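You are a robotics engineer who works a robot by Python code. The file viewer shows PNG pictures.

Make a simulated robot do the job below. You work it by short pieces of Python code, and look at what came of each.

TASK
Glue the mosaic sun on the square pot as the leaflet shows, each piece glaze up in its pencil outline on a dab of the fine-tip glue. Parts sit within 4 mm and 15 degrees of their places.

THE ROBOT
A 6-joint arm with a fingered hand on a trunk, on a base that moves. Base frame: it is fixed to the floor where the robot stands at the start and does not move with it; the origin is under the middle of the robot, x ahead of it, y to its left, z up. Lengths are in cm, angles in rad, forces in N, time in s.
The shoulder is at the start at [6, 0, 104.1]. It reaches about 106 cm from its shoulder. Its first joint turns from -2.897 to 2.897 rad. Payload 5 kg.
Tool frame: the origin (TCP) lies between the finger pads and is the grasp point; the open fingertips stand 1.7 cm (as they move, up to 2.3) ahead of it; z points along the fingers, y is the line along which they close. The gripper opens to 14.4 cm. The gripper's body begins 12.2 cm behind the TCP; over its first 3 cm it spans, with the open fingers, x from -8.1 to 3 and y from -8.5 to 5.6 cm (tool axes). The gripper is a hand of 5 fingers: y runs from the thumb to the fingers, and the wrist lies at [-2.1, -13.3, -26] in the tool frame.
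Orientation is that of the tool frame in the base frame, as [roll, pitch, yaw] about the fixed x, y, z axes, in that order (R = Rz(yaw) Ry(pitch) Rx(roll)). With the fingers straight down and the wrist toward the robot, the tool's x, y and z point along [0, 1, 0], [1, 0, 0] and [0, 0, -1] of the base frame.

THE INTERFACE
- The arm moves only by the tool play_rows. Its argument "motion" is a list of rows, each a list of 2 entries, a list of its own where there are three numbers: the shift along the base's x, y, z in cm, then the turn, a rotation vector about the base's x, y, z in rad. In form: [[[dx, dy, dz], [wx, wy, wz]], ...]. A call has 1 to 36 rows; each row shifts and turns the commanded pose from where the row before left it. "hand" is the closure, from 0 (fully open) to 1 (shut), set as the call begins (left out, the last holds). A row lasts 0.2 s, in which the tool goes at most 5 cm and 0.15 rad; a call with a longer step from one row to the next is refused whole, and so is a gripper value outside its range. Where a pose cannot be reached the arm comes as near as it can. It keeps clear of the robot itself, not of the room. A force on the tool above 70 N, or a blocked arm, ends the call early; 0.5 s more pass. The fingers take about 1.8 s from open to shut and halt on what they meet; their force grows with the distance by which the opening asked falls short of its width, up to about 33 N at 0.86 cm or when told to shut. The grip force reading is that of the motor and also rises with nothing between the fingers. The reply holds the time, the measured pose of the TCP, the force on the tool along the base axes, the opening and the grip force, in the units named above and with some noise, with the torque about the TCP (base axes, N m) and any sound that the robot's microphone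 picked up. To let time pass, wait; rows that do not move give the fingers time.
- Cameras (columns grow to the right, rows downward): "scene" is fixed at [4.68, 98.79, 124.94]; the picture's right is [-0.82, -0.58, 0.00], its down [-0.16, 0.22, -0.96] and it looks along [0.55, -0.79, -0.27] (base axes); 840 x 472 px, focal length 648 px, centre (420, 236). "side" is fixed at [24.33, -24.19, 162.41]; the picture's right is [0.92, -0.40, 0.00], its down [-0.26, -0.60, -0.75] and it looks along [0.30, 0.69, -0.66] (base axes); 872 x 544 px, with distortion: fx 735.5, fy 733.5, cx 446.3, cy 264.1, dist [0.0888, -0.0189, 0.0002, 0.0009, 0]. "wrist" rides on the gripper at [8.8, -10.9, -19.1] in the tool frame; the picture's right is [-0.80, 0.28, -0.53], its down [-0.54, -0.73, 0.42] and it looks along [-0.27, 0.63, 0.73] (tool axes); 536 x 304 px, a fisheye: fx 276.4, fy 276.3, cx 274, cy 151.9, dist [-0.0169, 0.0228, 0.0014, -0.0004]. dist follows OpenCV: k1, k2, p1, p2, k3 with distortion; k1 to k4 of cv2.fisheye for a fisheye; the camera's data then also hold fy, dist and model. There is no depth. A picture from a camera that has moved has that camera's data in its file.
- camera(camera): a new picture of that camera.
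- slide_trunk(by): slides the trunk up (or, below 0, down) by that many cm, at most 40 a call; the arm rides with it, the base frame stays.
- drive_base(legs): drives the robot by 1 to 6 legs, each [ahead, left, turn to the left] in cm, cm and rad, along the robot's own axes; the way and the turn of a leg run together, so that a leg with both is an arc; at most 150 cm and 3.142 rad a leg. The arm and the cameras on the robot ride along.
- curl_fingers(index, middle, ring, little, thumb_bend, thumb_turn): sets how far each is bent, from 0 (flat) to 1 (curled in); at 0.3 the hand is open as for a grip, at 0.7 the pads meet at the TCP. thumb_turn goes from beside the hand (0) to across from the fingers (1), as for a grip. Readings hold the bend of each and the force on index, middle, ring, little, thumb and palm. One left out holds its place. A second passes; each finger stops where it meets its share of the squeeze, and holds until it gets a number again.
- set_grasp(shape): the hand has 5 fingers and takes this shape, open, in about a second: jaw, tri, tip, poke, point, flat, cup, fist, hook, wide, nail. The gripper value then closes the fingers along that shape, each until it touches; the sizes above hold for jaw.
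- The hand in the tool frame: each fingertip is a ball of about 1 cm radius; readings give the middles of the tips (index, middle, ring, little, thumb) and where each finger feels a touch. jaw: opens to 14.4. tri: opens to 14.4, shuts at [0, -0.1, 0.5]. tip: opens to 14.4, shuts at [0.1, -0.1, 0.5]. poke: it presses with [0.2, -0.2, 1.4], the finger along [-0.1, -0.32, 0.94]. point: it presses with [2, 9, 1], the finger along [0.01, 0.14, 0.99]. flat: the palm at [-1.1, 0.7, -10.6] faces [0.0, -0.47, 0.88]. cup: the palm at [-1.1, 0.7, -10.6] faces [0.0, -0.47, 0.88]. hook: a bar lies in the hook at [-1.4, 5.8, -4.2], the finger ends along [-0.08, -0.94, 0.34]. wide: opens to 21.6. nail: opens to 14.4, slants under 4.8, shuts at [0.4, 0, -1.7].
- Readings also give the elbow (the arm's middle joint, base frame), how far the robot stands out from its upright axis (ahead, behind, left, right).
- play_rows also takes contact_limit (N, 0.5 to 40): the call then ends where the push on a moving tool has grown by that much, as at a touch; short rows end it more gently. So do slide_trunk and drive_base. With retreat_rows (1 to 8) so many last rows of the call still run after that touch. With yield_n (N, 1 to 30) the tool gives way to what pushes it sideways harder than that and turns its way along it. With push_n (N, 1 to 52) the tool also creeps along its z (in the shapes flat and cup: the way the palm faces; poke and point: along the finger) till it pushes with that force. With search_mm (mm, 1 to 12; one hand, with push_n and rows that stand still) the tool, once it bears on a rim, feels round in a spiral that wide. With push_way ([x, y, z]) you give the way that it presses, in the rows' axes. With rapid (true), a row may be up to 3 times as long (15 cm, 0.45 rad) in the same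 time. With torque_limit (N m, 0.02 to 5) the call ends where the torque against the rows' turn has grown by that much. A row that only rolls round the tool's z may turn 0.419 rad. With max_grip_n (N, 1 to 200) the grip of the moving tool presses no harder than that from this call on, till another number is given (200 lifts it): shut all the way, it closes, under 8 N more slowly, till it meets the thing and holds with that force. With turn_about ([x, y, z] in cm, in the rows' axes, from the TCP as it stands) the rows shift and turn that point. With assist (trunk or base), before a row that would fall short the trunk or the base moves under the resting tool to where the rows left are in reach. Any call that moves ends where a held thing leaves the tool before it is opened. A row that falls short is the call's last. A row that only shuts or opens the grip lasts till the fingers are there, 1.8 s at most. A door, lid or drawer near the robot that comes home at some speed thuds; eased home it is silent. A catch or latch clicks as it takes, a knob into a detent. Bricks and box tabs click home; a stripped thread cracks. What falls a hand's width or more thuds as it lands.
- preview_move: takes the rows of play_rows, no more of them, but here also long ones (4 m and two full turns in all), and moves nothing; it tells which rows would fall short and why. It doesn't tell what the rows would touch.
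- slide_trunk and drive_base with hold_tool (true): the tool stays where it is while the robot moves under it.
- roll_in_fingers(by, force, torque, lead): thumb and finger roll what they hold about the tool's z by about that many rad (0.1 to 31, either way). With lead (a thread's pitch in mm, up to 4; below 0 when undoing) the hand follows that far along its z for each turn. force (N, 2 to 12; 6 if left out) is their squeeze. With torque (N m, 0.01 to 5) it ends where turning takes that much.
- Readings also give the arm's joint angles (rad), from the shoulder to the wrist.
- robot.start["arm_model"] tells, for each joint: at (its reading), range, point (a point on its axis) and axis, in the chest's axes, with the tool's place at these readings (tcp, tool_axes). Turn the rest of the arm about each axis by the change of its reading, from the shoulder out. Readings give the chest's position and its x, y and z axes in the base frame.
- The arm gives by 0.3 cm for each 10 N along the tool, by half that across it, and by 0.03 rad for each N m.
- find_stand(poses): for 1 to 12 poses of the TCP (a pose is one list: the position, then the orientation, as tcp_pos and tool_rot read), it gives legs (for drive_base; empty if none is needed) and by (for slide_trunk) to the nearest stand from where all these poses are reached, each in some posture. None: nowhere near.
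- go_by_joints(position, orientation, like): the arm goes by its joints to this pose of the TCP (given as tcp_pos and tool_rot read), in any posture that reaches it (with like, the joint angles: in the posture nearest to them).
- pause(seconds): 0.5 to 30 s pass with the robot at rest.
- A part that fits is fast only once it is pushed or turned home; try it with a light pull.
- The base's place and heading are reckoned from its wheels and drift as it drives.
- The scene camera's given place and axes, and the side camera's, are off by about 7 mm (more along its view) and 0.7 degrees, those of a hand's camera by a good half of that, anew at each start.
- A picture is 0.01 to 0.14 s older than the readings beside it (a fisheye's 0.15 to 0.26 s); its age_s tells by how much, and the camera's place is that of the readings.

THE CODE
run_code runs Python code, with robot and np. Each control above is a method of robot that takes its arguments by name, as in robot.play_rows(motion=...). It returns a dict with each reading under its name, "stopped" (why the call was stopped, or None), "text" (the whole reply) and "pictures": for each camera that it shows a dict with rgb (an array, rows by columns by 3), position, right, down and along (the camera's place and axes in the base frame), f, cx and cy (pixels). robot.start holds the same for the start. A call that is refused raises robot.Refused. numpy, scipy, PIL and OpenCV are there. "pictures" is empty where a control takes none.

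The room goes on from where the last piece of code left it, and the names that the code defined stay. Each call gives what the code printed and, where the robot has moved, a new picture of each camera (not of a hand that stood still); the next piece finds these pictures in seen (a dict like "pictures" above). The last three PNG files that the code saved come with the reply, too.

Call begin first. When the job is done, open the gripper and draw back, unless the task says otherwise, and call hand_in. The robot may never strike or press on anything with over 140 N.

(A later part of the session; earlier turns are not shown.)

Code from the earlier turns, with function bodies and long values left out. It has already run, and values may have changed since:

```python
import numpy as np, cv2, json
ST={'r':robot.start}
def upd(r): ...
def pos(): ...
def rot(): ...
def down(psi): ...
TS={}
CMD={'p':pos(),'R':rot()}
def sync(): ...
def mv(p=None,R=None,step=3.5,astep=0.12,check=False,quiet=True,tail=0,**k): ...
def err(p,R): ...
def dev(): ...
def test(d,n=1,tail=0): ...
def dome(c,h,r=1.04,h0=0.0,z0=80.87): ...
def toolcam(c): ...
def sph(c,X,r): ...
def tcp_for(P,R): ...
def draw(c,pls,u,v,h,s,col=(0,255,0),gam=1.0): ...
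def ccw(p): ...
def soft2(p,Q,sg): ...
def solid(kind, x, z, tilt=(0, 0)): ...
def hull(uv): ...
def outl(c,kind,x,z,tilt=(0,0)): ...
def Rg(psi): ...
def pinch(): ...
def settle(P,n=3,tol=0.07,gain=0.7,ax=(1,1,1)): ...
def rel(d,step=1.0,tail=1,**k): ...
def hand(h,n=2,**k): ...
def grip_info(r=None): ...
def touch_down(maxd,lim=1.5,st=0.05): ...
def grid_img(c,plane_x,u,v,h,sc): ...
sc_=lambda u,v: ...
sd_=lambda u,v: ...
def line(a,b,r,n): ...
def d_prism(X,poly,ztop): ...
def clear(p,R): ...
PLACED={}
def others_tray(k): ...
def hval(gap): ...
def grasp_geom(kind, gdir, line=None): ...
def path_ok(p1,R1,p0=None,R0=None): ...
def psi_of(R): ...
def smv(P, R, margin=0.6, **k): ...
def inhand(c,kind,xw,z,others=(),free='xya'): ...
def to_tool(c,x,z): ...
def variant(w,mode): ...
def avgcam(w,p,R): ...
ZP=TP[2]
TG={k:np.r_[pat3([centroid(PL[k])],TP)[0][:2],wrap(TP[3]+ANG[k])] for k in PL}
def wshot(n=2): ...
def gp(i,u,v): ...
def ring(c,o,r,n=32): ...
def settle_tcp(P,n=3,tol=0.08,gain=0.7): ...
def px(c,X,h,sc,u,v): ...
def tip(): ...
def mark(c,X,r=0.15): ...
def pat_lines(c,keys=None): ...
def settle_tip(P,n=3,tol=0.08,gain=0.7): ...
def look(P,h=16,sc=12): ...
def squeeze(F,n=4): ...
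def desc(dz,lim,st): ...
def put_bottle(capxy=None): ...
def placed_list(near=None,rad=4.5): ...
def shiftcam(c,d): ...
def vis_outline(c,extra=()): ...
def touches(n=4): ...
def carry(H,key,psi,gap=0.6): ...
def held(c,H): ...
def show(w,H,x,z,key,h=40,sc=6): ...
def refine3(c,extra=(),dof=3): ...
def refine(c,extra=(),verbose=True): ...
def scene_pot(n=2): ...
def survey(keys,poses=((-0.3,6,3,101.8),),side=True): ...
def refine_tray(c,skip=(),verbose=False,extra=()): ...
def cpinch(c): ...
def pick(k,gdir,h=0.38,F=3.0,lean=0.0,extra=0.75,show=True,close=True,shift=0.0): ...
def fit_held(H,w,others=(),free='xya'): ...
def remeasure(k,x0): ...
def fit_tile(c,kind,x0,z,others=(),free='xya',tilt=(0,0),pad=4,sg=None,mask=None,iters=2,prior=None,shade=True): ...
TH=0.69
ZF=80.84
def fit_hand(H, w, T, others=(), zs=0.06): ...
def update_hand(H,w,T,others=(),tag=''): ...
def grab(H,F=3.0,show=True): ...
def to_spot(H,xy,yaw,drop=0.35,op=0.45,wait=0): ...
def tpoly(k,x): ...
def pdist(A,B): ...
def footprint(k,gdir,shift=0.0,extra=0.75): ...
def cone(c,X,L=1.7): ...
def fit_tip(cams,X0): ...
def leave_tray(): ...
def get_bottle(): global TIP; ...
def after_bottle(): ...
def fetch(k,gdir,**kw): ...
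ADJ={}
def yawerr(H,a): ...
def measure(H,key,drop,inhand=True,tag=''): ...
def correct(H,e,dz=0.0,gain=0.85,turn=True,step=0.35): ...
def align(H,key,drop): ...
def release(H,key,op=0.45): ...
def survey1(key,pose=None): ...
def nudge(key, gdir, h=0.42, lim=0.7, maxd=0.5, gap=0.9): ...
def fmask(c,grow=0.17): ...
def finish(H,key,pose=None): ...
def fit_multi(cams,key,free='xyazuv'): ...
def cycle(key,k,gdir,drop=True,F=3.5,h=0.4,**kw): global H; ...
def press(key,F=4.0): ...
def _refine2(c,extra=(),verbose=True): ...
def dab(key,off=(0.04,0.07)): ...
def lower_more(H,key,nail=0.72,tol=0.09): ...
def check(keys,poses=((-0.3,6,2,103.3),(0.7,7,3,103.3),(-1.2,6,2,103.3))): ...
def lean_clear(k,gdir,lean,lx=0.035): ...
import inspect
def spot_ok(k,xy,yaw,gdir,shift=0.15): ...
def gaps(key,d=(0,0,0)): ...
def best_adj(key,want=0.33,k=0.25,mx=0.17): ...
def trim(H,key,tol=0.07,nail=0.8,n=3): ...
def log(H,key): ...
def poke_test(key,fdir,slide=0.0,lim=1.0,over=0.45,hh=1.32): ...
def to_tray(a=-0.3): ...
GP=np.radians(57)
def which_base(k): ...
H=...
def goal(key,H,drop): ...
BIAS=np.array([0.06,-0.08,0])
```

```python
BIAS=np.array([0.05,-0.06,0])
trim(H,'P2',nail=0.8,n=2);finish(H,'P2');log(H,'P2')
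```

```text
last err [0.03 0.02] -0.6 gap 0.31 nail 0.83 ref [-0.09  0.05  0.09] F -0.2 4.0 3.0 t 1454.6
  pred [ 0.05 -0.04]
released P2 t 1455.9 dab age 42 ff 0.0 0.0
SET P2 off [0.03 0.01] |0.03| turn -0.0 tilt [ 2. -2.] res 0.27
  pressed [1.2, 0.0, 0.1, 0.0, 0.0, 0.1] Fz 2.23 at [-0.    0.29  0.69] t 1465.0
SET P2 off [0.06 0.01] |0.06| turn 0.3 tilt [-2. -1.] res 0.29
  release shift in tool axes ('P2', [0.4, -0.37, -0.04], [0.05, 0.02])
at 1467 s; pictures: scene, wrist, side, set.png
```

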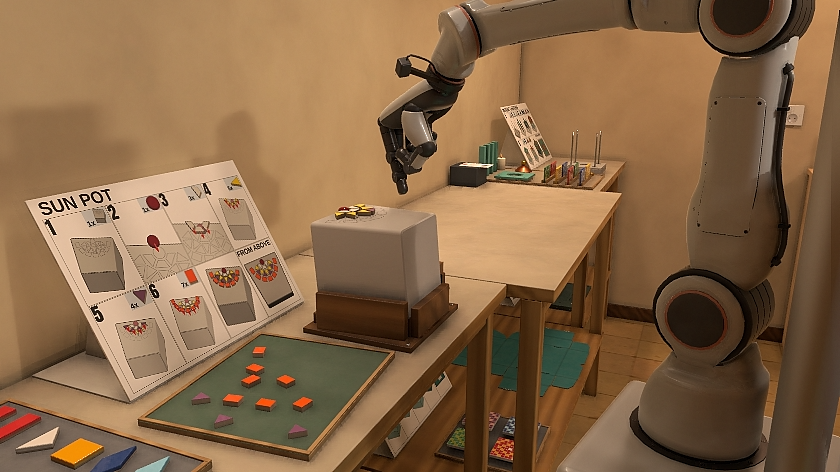

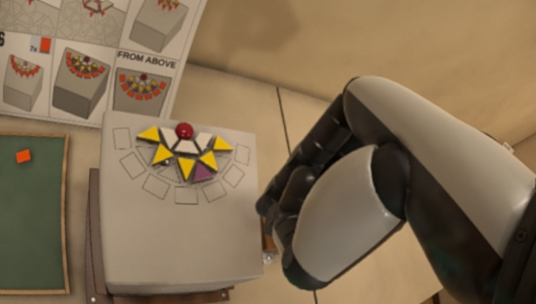

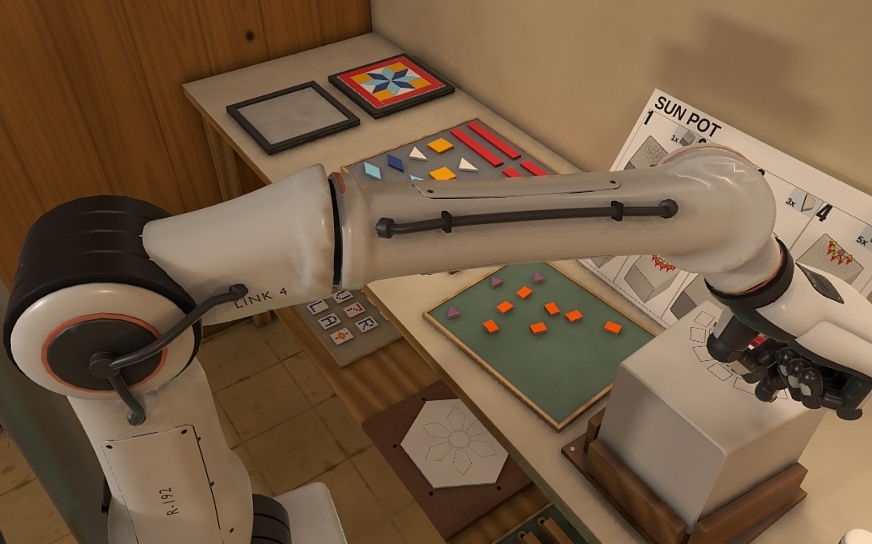

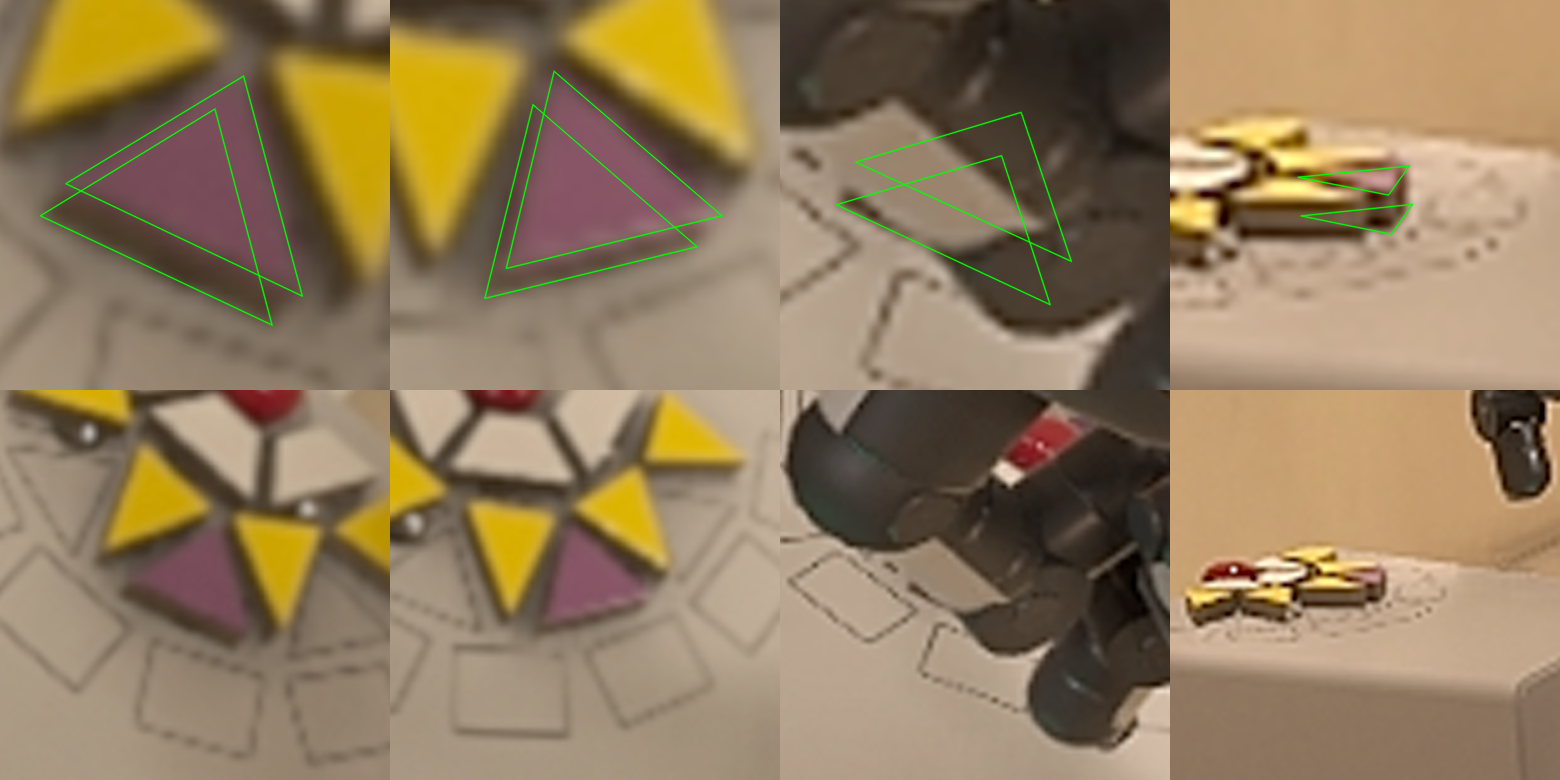

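```python
def press(key,F=4.0):
    R=down(-0.1);xy=PLACED[key][:2];CO=np.array([0.2,0.33,0.95])
    mv(np.r_[0.5*(xy+CMD['p'][:2]),ZP+5.0],R,step=3.5,astep=0.14)
    r=upd(robot.set_grasp(shape='poke'));C=np.array(r['fingertips'][0])+CO
    mv(np.r_[xy,ZP+TH+1.3]-R.apply(C),R,step=2,tail=1);C=np.array(ST['r']['fingertips'][0])+CO
    w=wshot(1);X=w['tcp']+w['R'].apply(C);rel(np.r_[0.85*(xy-X[:2]),ZP+TH+0.4-X[2]],step=0.35)
    for i in range(14):
        r=rel([0,0,-0.1],tail=0)
        if r['finger forces'][0]>F-0.9 or r['force'][2]>7: break
    for i in range(4):
        r=upd(robot.pause(seconds=0.6))
        if r['finger forces'][0]>F-0.9 or r['mean force'][2]>F: break
        rel([0,0,-0.07],tail=0)
    r=upd(robot.pause(seconds=1.0));t=r.get('touch',[None]*5)[0]
    c=None if t is None else (pos()+rot().apply(t)-np.r_[xy,ZP]).round(2)
    print('  pressed',r['finger forces'],'Fz',r['mean force'][2],'at',c,'t',r['clock'])
    rel([0,0,2.0],step=0.7,tail=0)
press('P2')
BIAS=np.array([0.05,-0.02,0]);ADJ['P3']=np.array([0.02,-0.02,0])
cycle('P3','Pb',np.pi,True,F=3.5,h=0.46,shift=0.15)
```

```text
pressed [3.9, 0.0, 0.0, 0.0, 0.1, 0.1] Fz 3.48 at [0.03 0.14 0.7 ] t 1474.2
footprint (-21, (1.2, 'Oa'), array([23.5, 21.2,  9. ]))
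tip [0.16 0.07 8.56] [2.7, 3.2, 0.1, 0.0, 5.8, 0.0] 2.69 t 1487.9
dab P3 tip at [ 0.04  0.07 -0.1 ] [0.35, 0.17, -0.45] t 1497.2
cap err [-0.266  0.071]
  in to 90.16 [2.3, 0.2, 0.8] [0.0, -0.1, 0.0] True
  open 5.36 [0.0, 0.0, 0.1, 0.1, 0.0, 0.0]
Pb psi -21 hover fit [-0.1  -0.05  0.02] 0.16 w 1.67
  low fit 1 [-0.04  0.04 -0.01] 0.18 off [-0.06 -0.05 -0.03] h 0.43 ff [0.0, 0.1, 0.1, 0.0, 0.0, 0.1]
 t 1522.1 pinch [67.15 53.75 81.26] w 0.88 ff 3.1 3.1 tips [0.33, 1.49, -1.48] [0.31, -1.74, -1.66] touch [[0.27, 0.87, -0.72], [0.35, -1.03, -0.74]] F [0.05, -0.07, 0.48] None
  closed fit [0.03 0.   0.13] 0.17 tool [ 0.14 -0.37 -0.09] turn in grip 8
  lifted in hand [ 0.13 -0.38 -0.06] turn 9 tilt [-3.  1.] res 0.14 [ 0.03 -0.02] T [[0.27, 0.83, -0.61], [0.31, -0.97, -0.68]]
place psi 57
  high in hand [ 0.17 -0.42 -0.07] turn 8 tilt [ 4. -3.] res 0.26 [0.03 0.03] T [[0.33, 0.82, -0.59], [0.29, -1.04, -0.7]]
  high err [-0.23  0.33] 0.7 gap 1.56 nail 2.04 ref [-0.04 -0.05  0.03] F 0.05 2.8 2.8 t 1530.7
  mid in hand [ 0.16 -0.41 -0.07] turn 8 tilt [ 4. -4.] res 0.19 [0.02 0.01] T [[0.32, 0.81, -0.54], [0.34, -1.01, -0.68]]
  mid err [-0.06  0.04] 0.8 gap 0.99 nail 1.47 ref [-0.07 -0.06  0.06] F -0.27 2.9 2.8 t 1532.2
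  low in hand [ 0.21 -0.41 -0.05] turn 10 tilt [ 3. -5.] res 0.31 [-0.   -0.04] T [[0.43, 0.79, -0.59], [0.4, -0.97, -0.73]]
  low err [0.04 0.14] -1.4 gap 0.39 nail 0.9 ref [-0.08 -0.02  0.08] F 0.52 5.4 3.3 t 1534.1
  low err [0.02 0.04] -1.4 gap 0.35 nail 0.85 ref [-0.01 -0.05  0.1 ] F 2.7 6.4 3.6 t 1534.8
  CONTACT
at 1535 s; pictures: scene, wrist, side, pick.png, align.png
```

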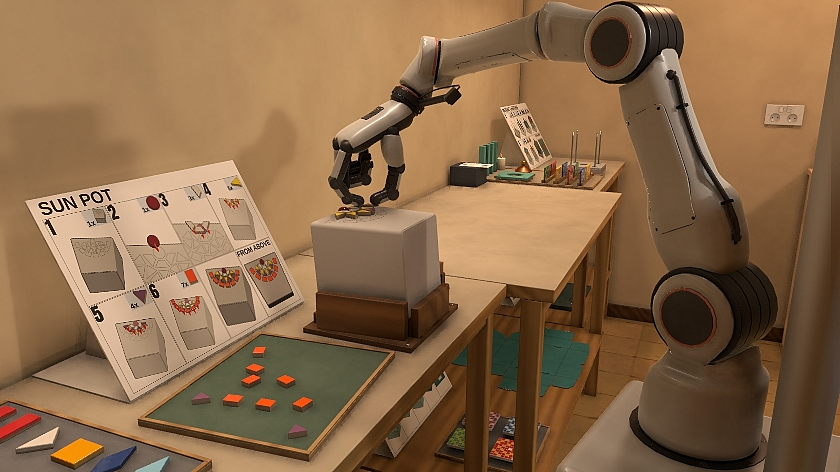

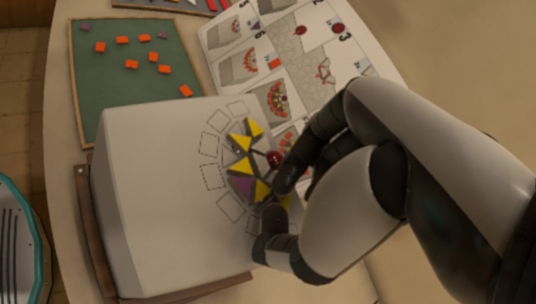

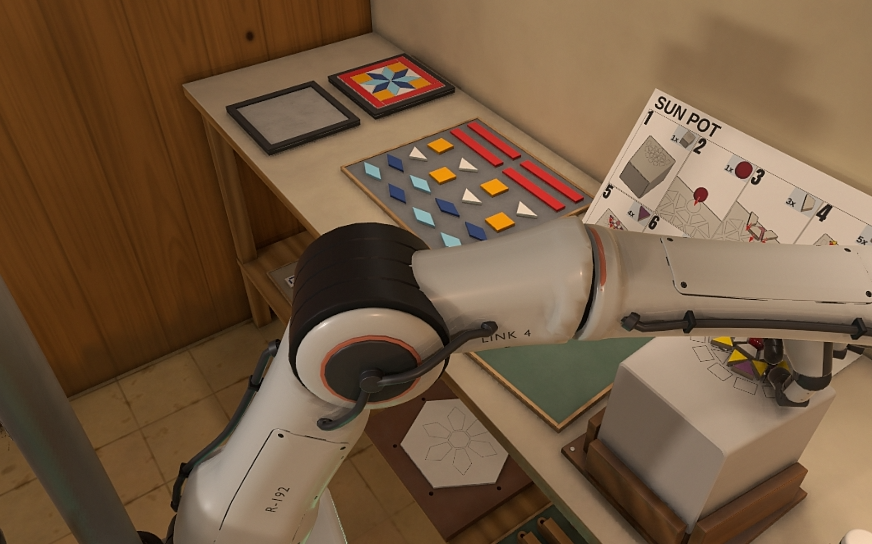

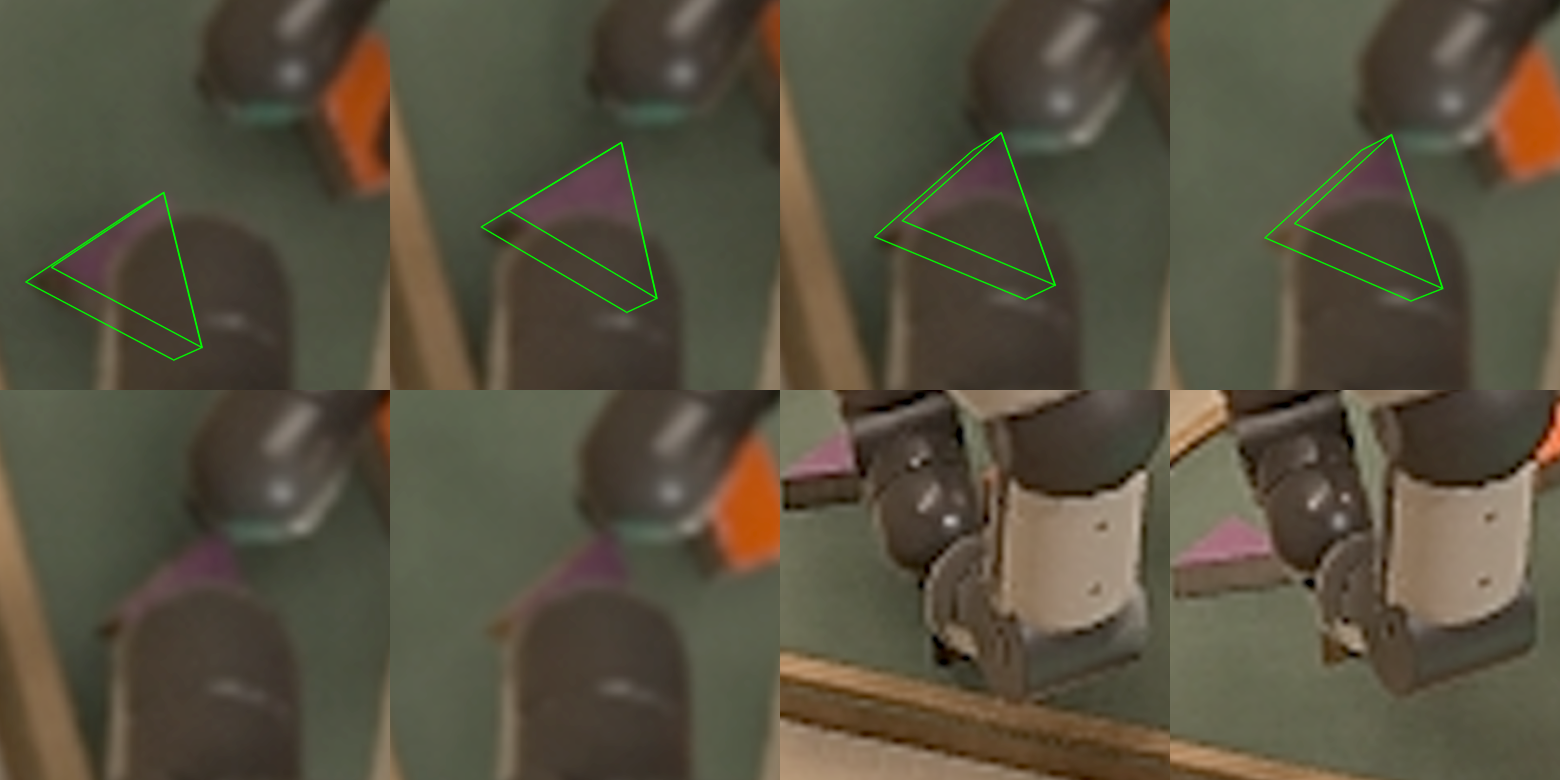

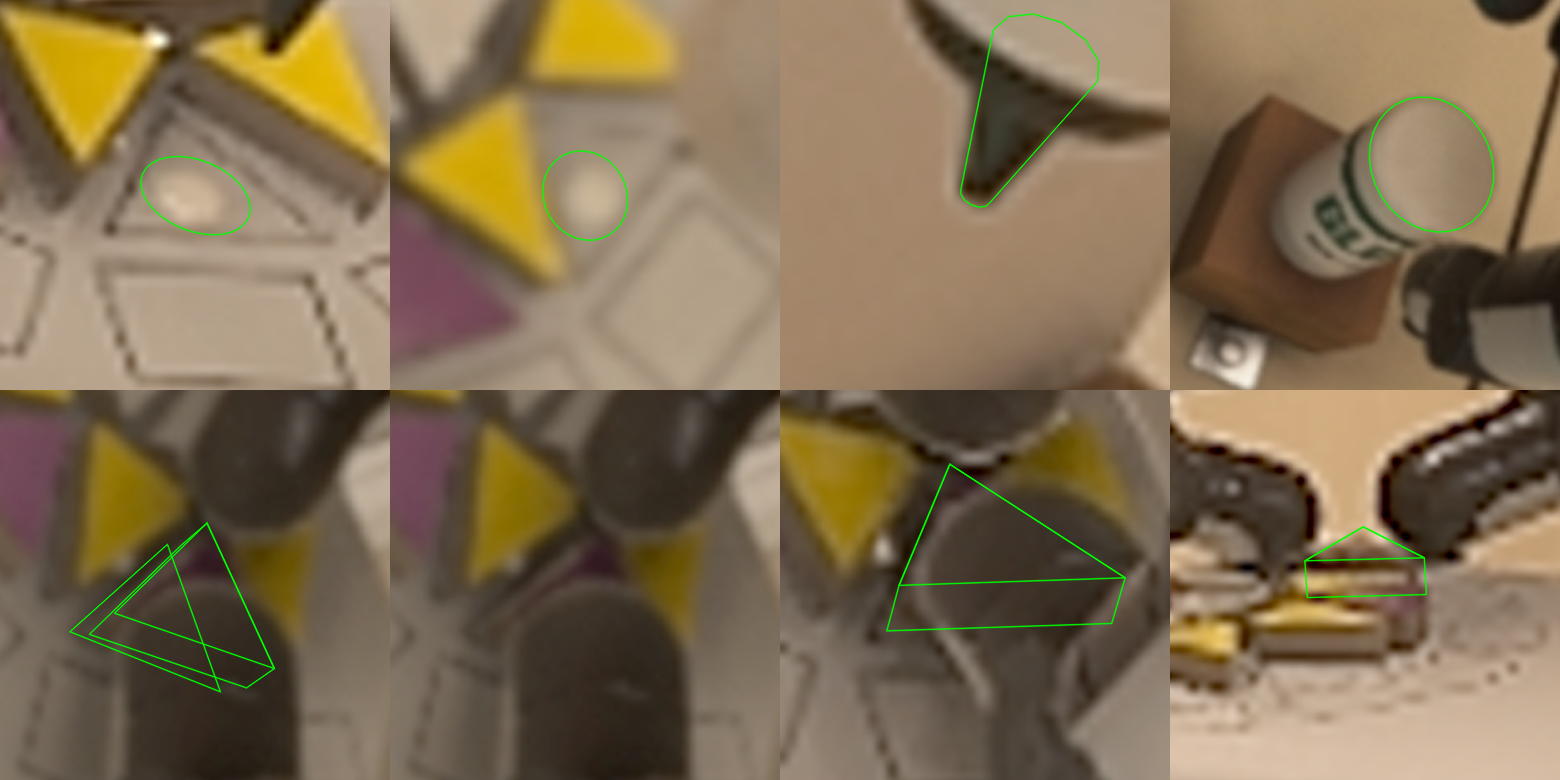

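```python
correct(H,np.zeros(3),0.07,turn=False);w,x,z,e=measure(H,'P3',True,False,'eased');H['last']=(w,x,z)
trim(H,'P3',nail=0.92,tol=0.09,n=1);finish(H,'P3');log(H,'P3')
```

```text
eased err [0.04 0.03] -1.4 gap 0.35 nail 0.86 ref [-0.   -0.07  0.09] F 1.5 4.6 3.1 t 1535.3
  pred [ 0.04 -0.06]
released P3 t 1536.5 dab age 39 ff 0.3 0.0
SET P3 off [0.05 0.03] |0.06| turn -0.4 tilt [ 1. -1.] res 0.28
  pressed [7.2, 0.0, 0.0, 0.0, 0.1, 0.0] Fz 6.36 at [0.22 0.28 0.62] t 1548.7
SET P3 off [0.06 0.01] |0.06| turn -1.6 tilt [6. 5.] res 0.25
  release shift in tool axes ('P3', [0.21, -0.41, -0.06], [0.02, 0.07])
at 1551 s; pictures: scene, wrist, side, set.png
```

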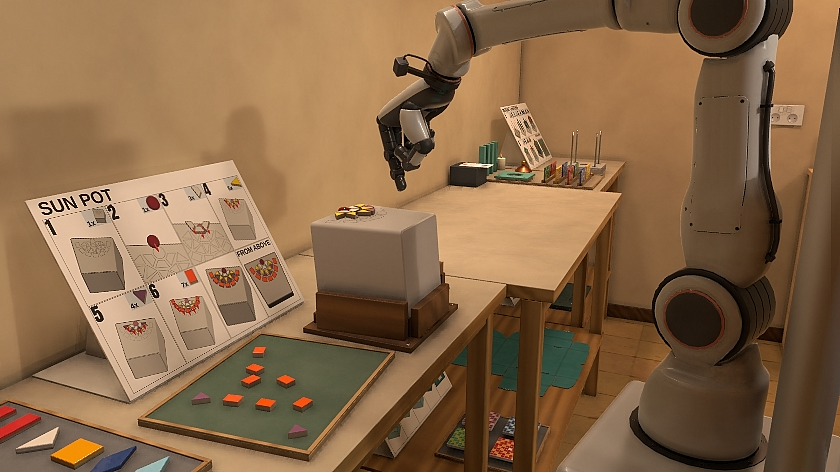

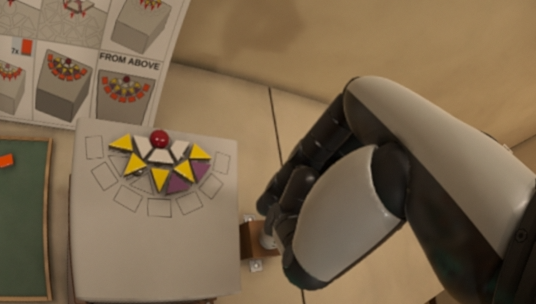

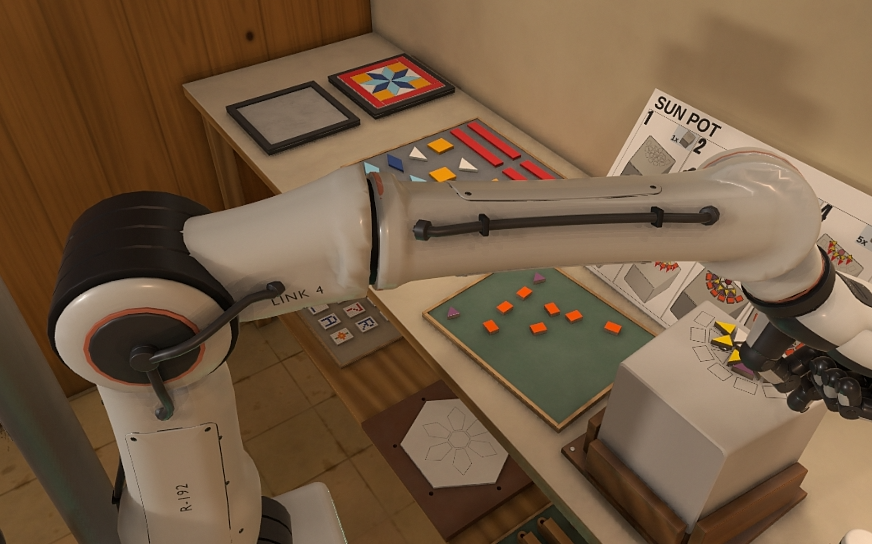

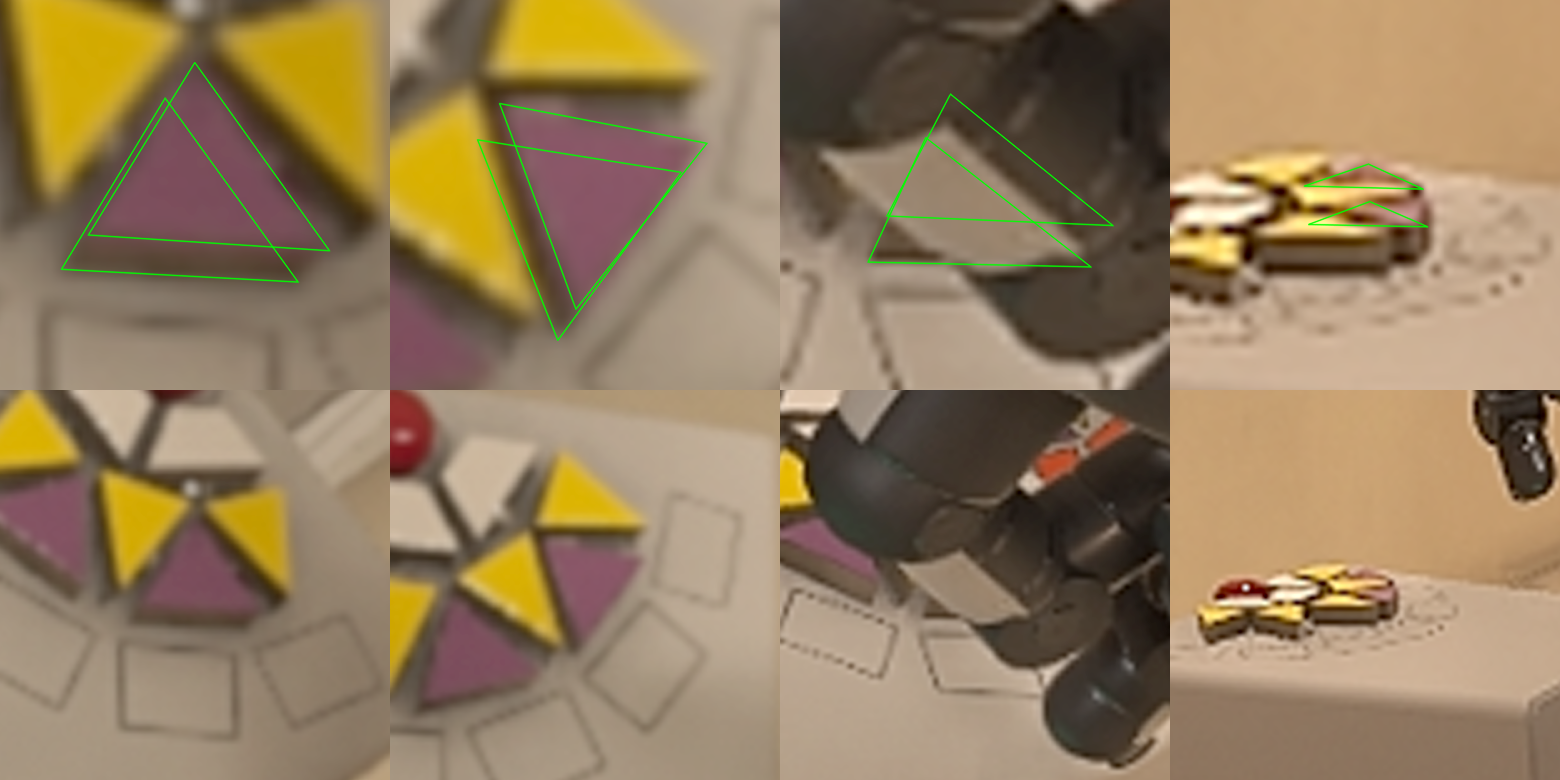

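```python
src=inspect.getsource(align).replace("ZP+TH+0.08-cpinch","ZP+NAILH-cpinch");exec(src);ALIGN_SRC=src
NAILH=0.86
BIAS=np.array([0.04,0.03,0]);ADJ['P1']=np.array([-0.01,0.05,0])
cycle('P1','Pd',np.pi,True,F=3.5,h=0.47,shift=0.15)
```

```text
footprint (-36, (1.47, 'Oc'), array([23.4, 21.1, 18.6]))
tip [0.04 0.19 8.61] [3.5, 1.9, 0.1, 0.0, 5.3, 0.1] 2.68 t 1562.8
dab P1 tip at [ 0.03 -0.05 -0.06] [-0.24, 0.08, -0.42] t 1572.5
cap err [-0.098  0.067]
  in to 90.24 [1.6, 0.0, 0.9] [-0.02, -0.04, -0.01] True
  open 5.37 [0.1, 0.0, 0.0, 0.1, 0.0, 0.1]
Pd psi -36 hover fit [-0.04  0.07 -0.01] 0.19 w 1.67
  low fit 1 [ 0.03 -0.02  0.  ] 0.17 off [ 0.    0.04 -0.  ] h 0.47 ff [0.1, 0.1, 0.0, 0.0, 0.0, 0.1]
 t 1598.4 pinch [57.66 50.   81.33] w 0.86 ff 4.3 4.2 tips [0.53, 1.46, -1.52] [0.32, -1.7, -1.73] touch [[0.39, 0.84, -0.64], [0.52, -1.03, -0.69]] F [0.26, 0.33, 0.38] None
  closed fit [0.06 0.15 0.14] 0.15 tool [ 0.35 -0.4  -0.09] turn in grip 8
  lifted in hand [ 0.35 -0.41 -0.08] turn 8 tilt [ 1. -1.] res 0.14 [ 0.02 -0.05] T [[0.54, 0.8, -0.56], [0.68, -0.99, -0.71]]
place psi -14
  high in hand [ 0.38 -0.35 -0.06] turn 8 tilt [ 3. -5.] res 0.29 [ 0.05 -0.02] T [[0.61, 0.88, -0.49], [0.46, -0.9, -0.7]]
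  high err [-0.44  0.39] 0.4 gap 1.49 nail 1.97 ref [-0.1   0.05  0.14] F 0.05 4.2 4.3 t 1607.5
  mid in hand [ 0.41 -0.38 -0.07] turn 8 tilt [ 1. -0.] res 0.23 [ 0.01 -0.  ] T [[0.59, 0.83, -0.73], [0.5, -0.97, -0.68]]
  mid err [-0.11 -0.03] 0.6 gap 0.93 nail 1.42 ref [-0.03  0.05 -0.04] F 0.17 4.3 4.3 t 1609.0
  low in hand [ 0.42 -0.35 -0.08] turn 8 tilt [ 4. -3.] res 0.19 [0.04 0.04] T [[0.62, 0.91, -0.63], [0.86, -1.02, -0.72]]
  low err [-0.12  0.13] 0.0 gap 0.36 nail 0.85 ref [-0.12  0.01  0.06] F -0.4 3.7 3.6 t 1610.5
  low err [-0.06  0.06] 0.0 gap 0.41 nail 0.9 ref [-0.05 -0.03  0.02] F -0.9 3.7 3.5 t 1611.1
at 1611 s; pictures: scene, wrist, side, pick.png, align.png
```

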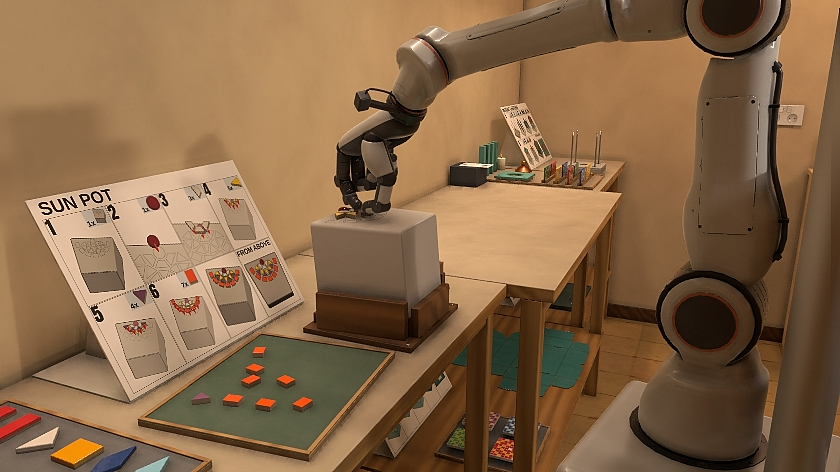

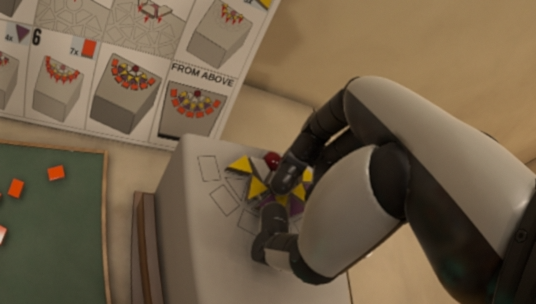

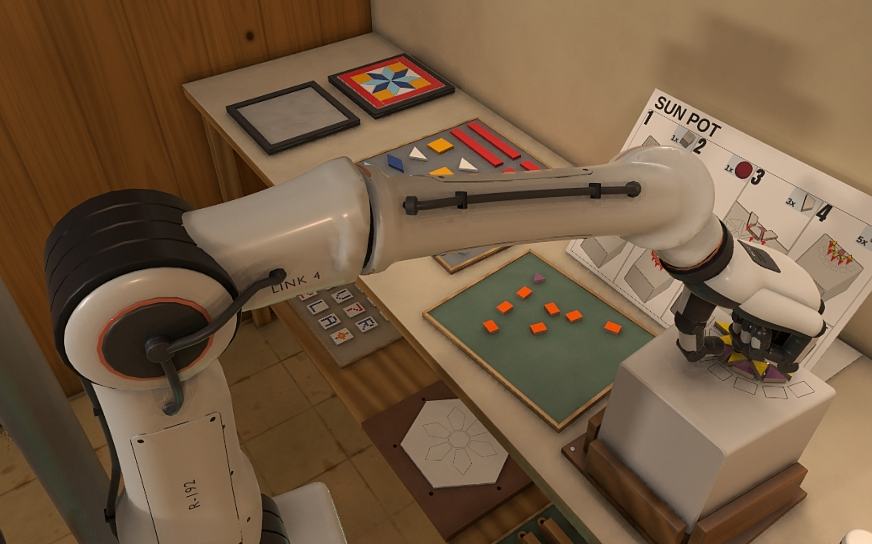

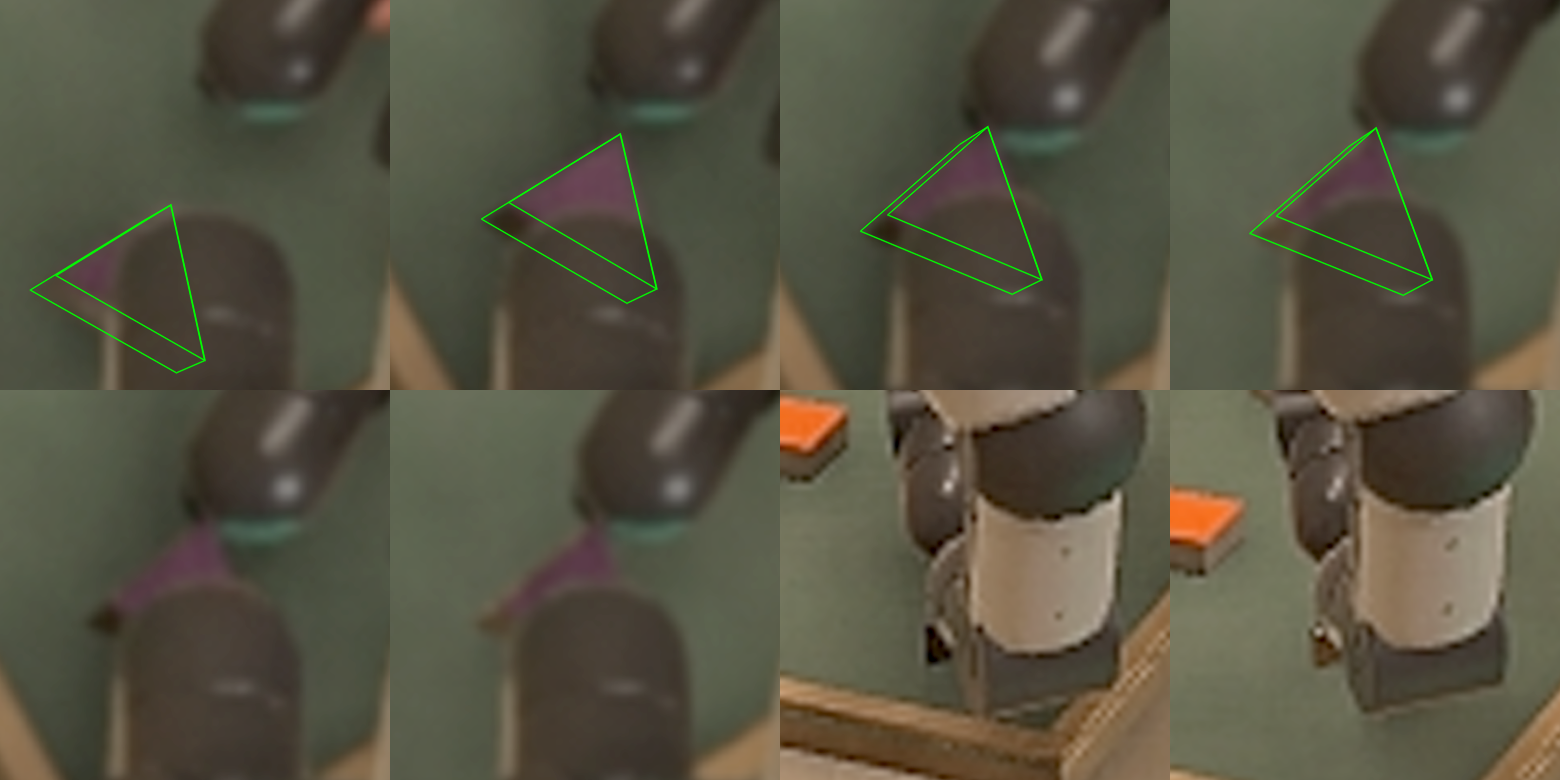

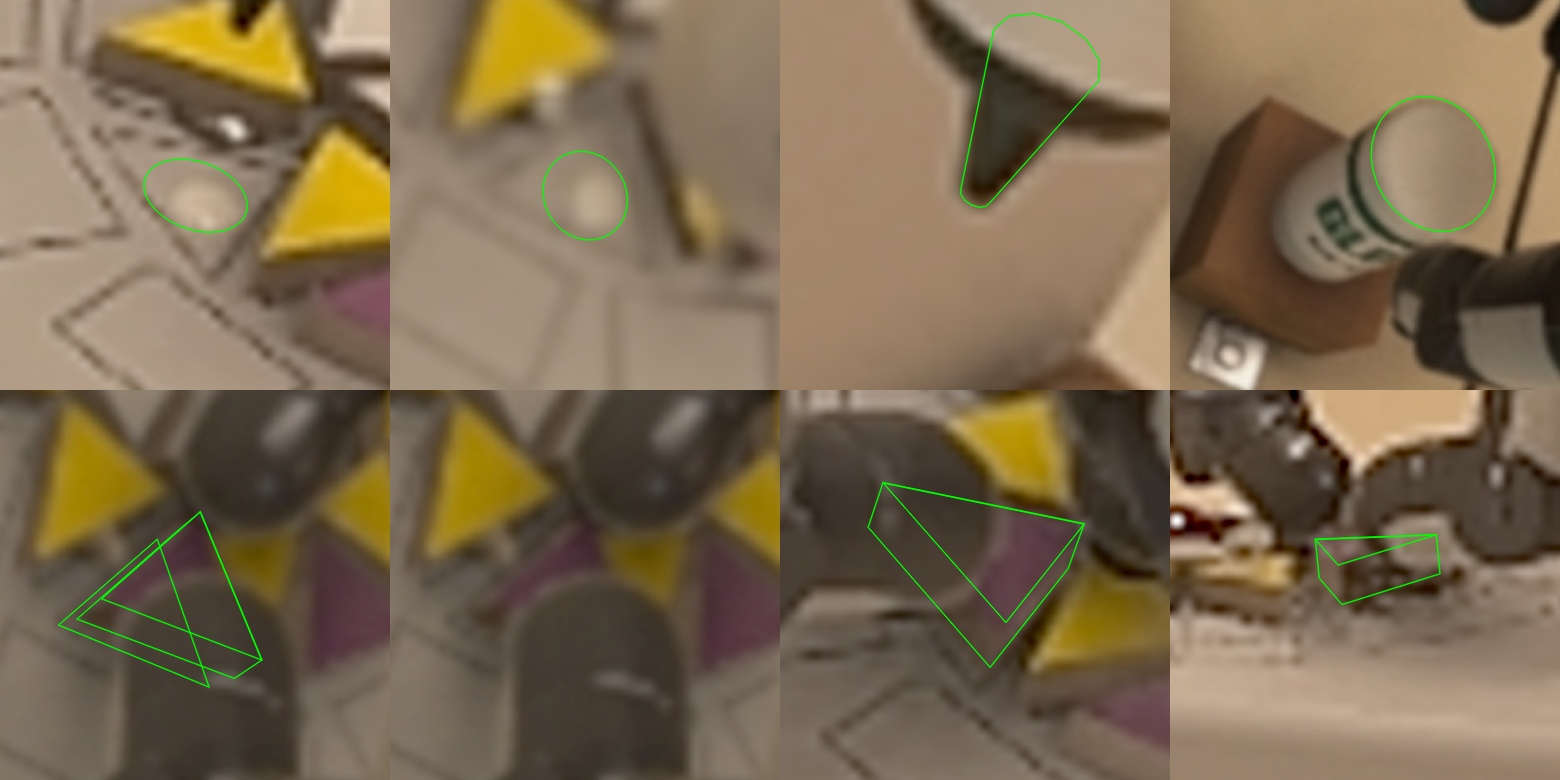

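```python
trim(H,'P1',nail=0.83,tol=0.05,n=2);finish(H,'P1');log(H,'P1')
print(gaps('P0'),best_adj('P0'))
```

```text
last err [ 0.01 -0.01] 0.0 gap 0.3 nail 0.79 ref [-0.05  0.07 -0.02] F -0.2 3.8 3.6 t 1611.5
  pred [-0.06  0.03]
released P1 t 1613.0 dab age 40 ff 0.3 0.0
SET P1 off [-0.1   0.07] |0.12| turn 0.4 tilt [3. 0.] res 0.35
  pressed [3.7, 0.0, 0.0, 0.0, 0.1, 0.0] Fz 2.72 at [0.3  0.24 0.75] t 1623.6
SET P1 off [-0.1   0.06] |0.11| turn 0.6 tilt [ 5. -1.] res 0.45
  release shift in tool axes ('P1', [0.42, -0.35, -0.07], [0.03, -0.04])
{'Y0': 0.42, 'Y1': 0.06, 'O0?': 0.43, 'O1?': 0.41, 'O2?': 0.54} [0.04 0.16 0.  ]
at 1625 s; pictures: scene, wrist, side, set.png
```

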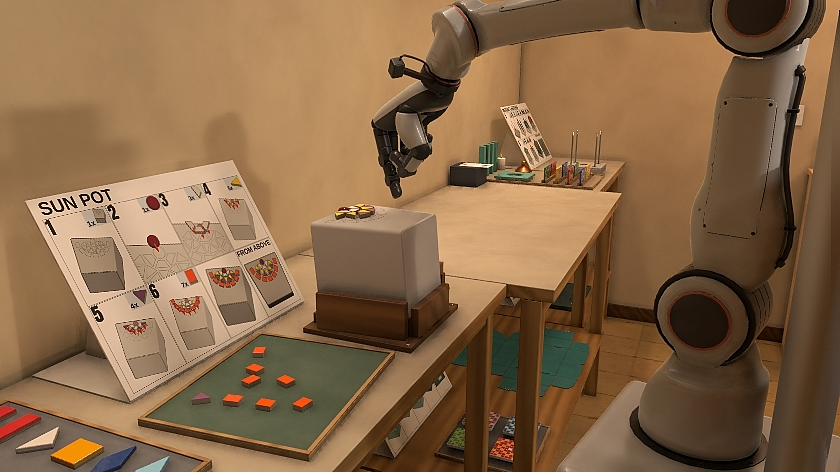

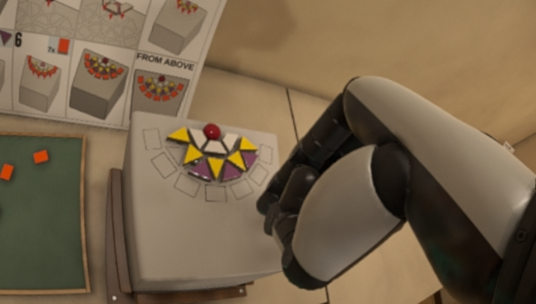

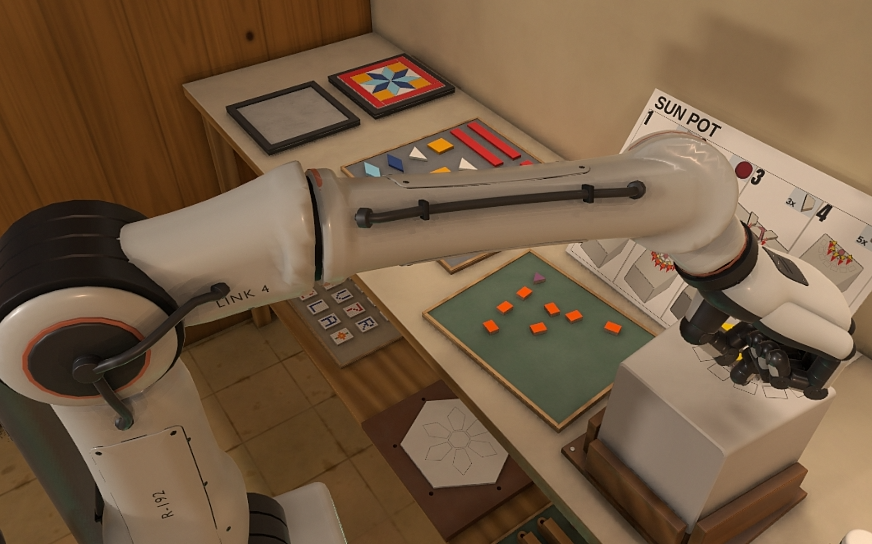

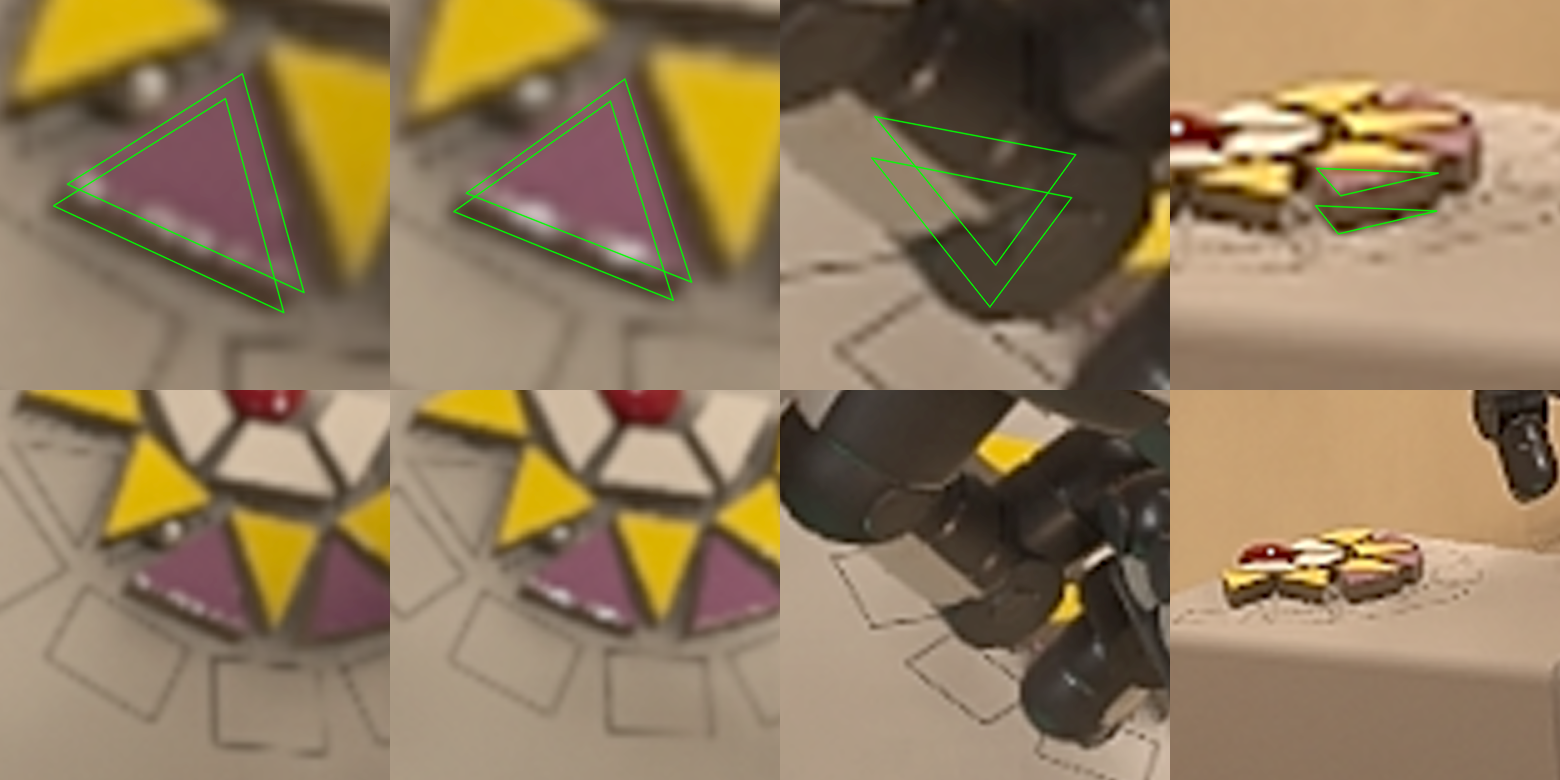

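```python
BIAS=np.array([0.03,0.02,0]);ADJ['P0']=np.array([0.03,0.15,0])
cycle('P0','Pa',np.pi,True,F=3.5,h=0.47,shift=0.15)
```

```text
footprint (-38, (1.92, 'Oa'), array([20.3, 17.8,  4.7]))
tip [-0.11  0.14  8.56] [3.3, 2.3, 0.1, 0.0, 5.6, 0.0] 2.84 t 1639.5
dab P0 tip at [-0.02 -0.04 -0.08] [0.02, -0.13, -0.2] t 1648.9
cap err [-0.23   0.029]
  in to 90.21 [1.1, -0.3, 0.2] [-0.01, -0.03, 0.02] True
  open 5.32 [0.1, 0.0, 0.0, 0.1, 0.0, 0.1]
Pa psi -38 hover fit [-0.02 -0.05  0.02] 0.21 w 1.72
  low fit 3 [ 0.3  -0.47 -0.18] 0.16 off [-0.03  0.05 -0.02] h 0.45 ff [0.0, 0.0, 0.0, 0.0, 0.0, 0.0]
 t 1676.6 pinch [73.89 51.45 81.32] w 1.08 ff 2.6 2.5 tips [0.45, 1.47, -1.53] [0.26, -1.67, -1.83] touch [[0.44, 0.77, -0.71], [0.34, -1.02, -0.7]] F [-0.31, 0.14, 0.36] None
  closed fit [ 0.18 -0.16  0.15] 0.17 tool [ 0.27 -0.38 -0.12] turn in grip 9
  lifted in hand [ 0.26 -0.38 -0.13] turn 8 tilt [ 5. -2.] res 0.16 [-0.    0.01] T [[0.42, 0.78, -0.64], [0.42, -0.99, -0.73]]
place psi -50
  high in hand [ 0.24 -0.4  -0.11] turn 8 tilt [ 1. -3.] res 0.19 [0.02 0.01] T [[0.36, 0.79, -0.66], [0.53, -1.02, -0.74]]
  high err [-0.27  0.58] -0.2 gap 0.95 nail 1.39 ref [-0.01  0.04  0.  ] F -0.3 2.6 2.5 t 1684.9
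  mid in hand [ 0.25 -0.38 -0.11] turn 8 tilt [-2. -0.] res 0.16 [ 0.01 -0.01] T [[0.37, 0.8, -0.68], [0.49, -0.99, -0.71]]
  mid err [-0.14  0.03] -0.2 gap 1.0 nail 1.45 ref [-0.03  0.03  0.  ] F -0.35 2.7 2.7 t 1686.2
  mid2 err [-0.08  0.12] -0.2 gap 0.91 nail 1.36 ref [ 0.08 -0.05  0.  ] F -0.2 2.7 2.6 t 1686.7
  low in hand [ 0.24 -0.4  -0.11] turn 7 tilt [-0. -0.] res 0.17 [0.02 0.02] T [[0.39, 0.84, -0.68], [0.46, -1.02, -0.68]]
  low err [-0.04  0.  ] 1.0 gap 0.49 nail 0.94 ref [-0.01  0.02  0.  ] F 0.05 2.6 2.5 t 1688.2
at 1688 s; pictures: scene, wrist, side, pick.png, align.png
```

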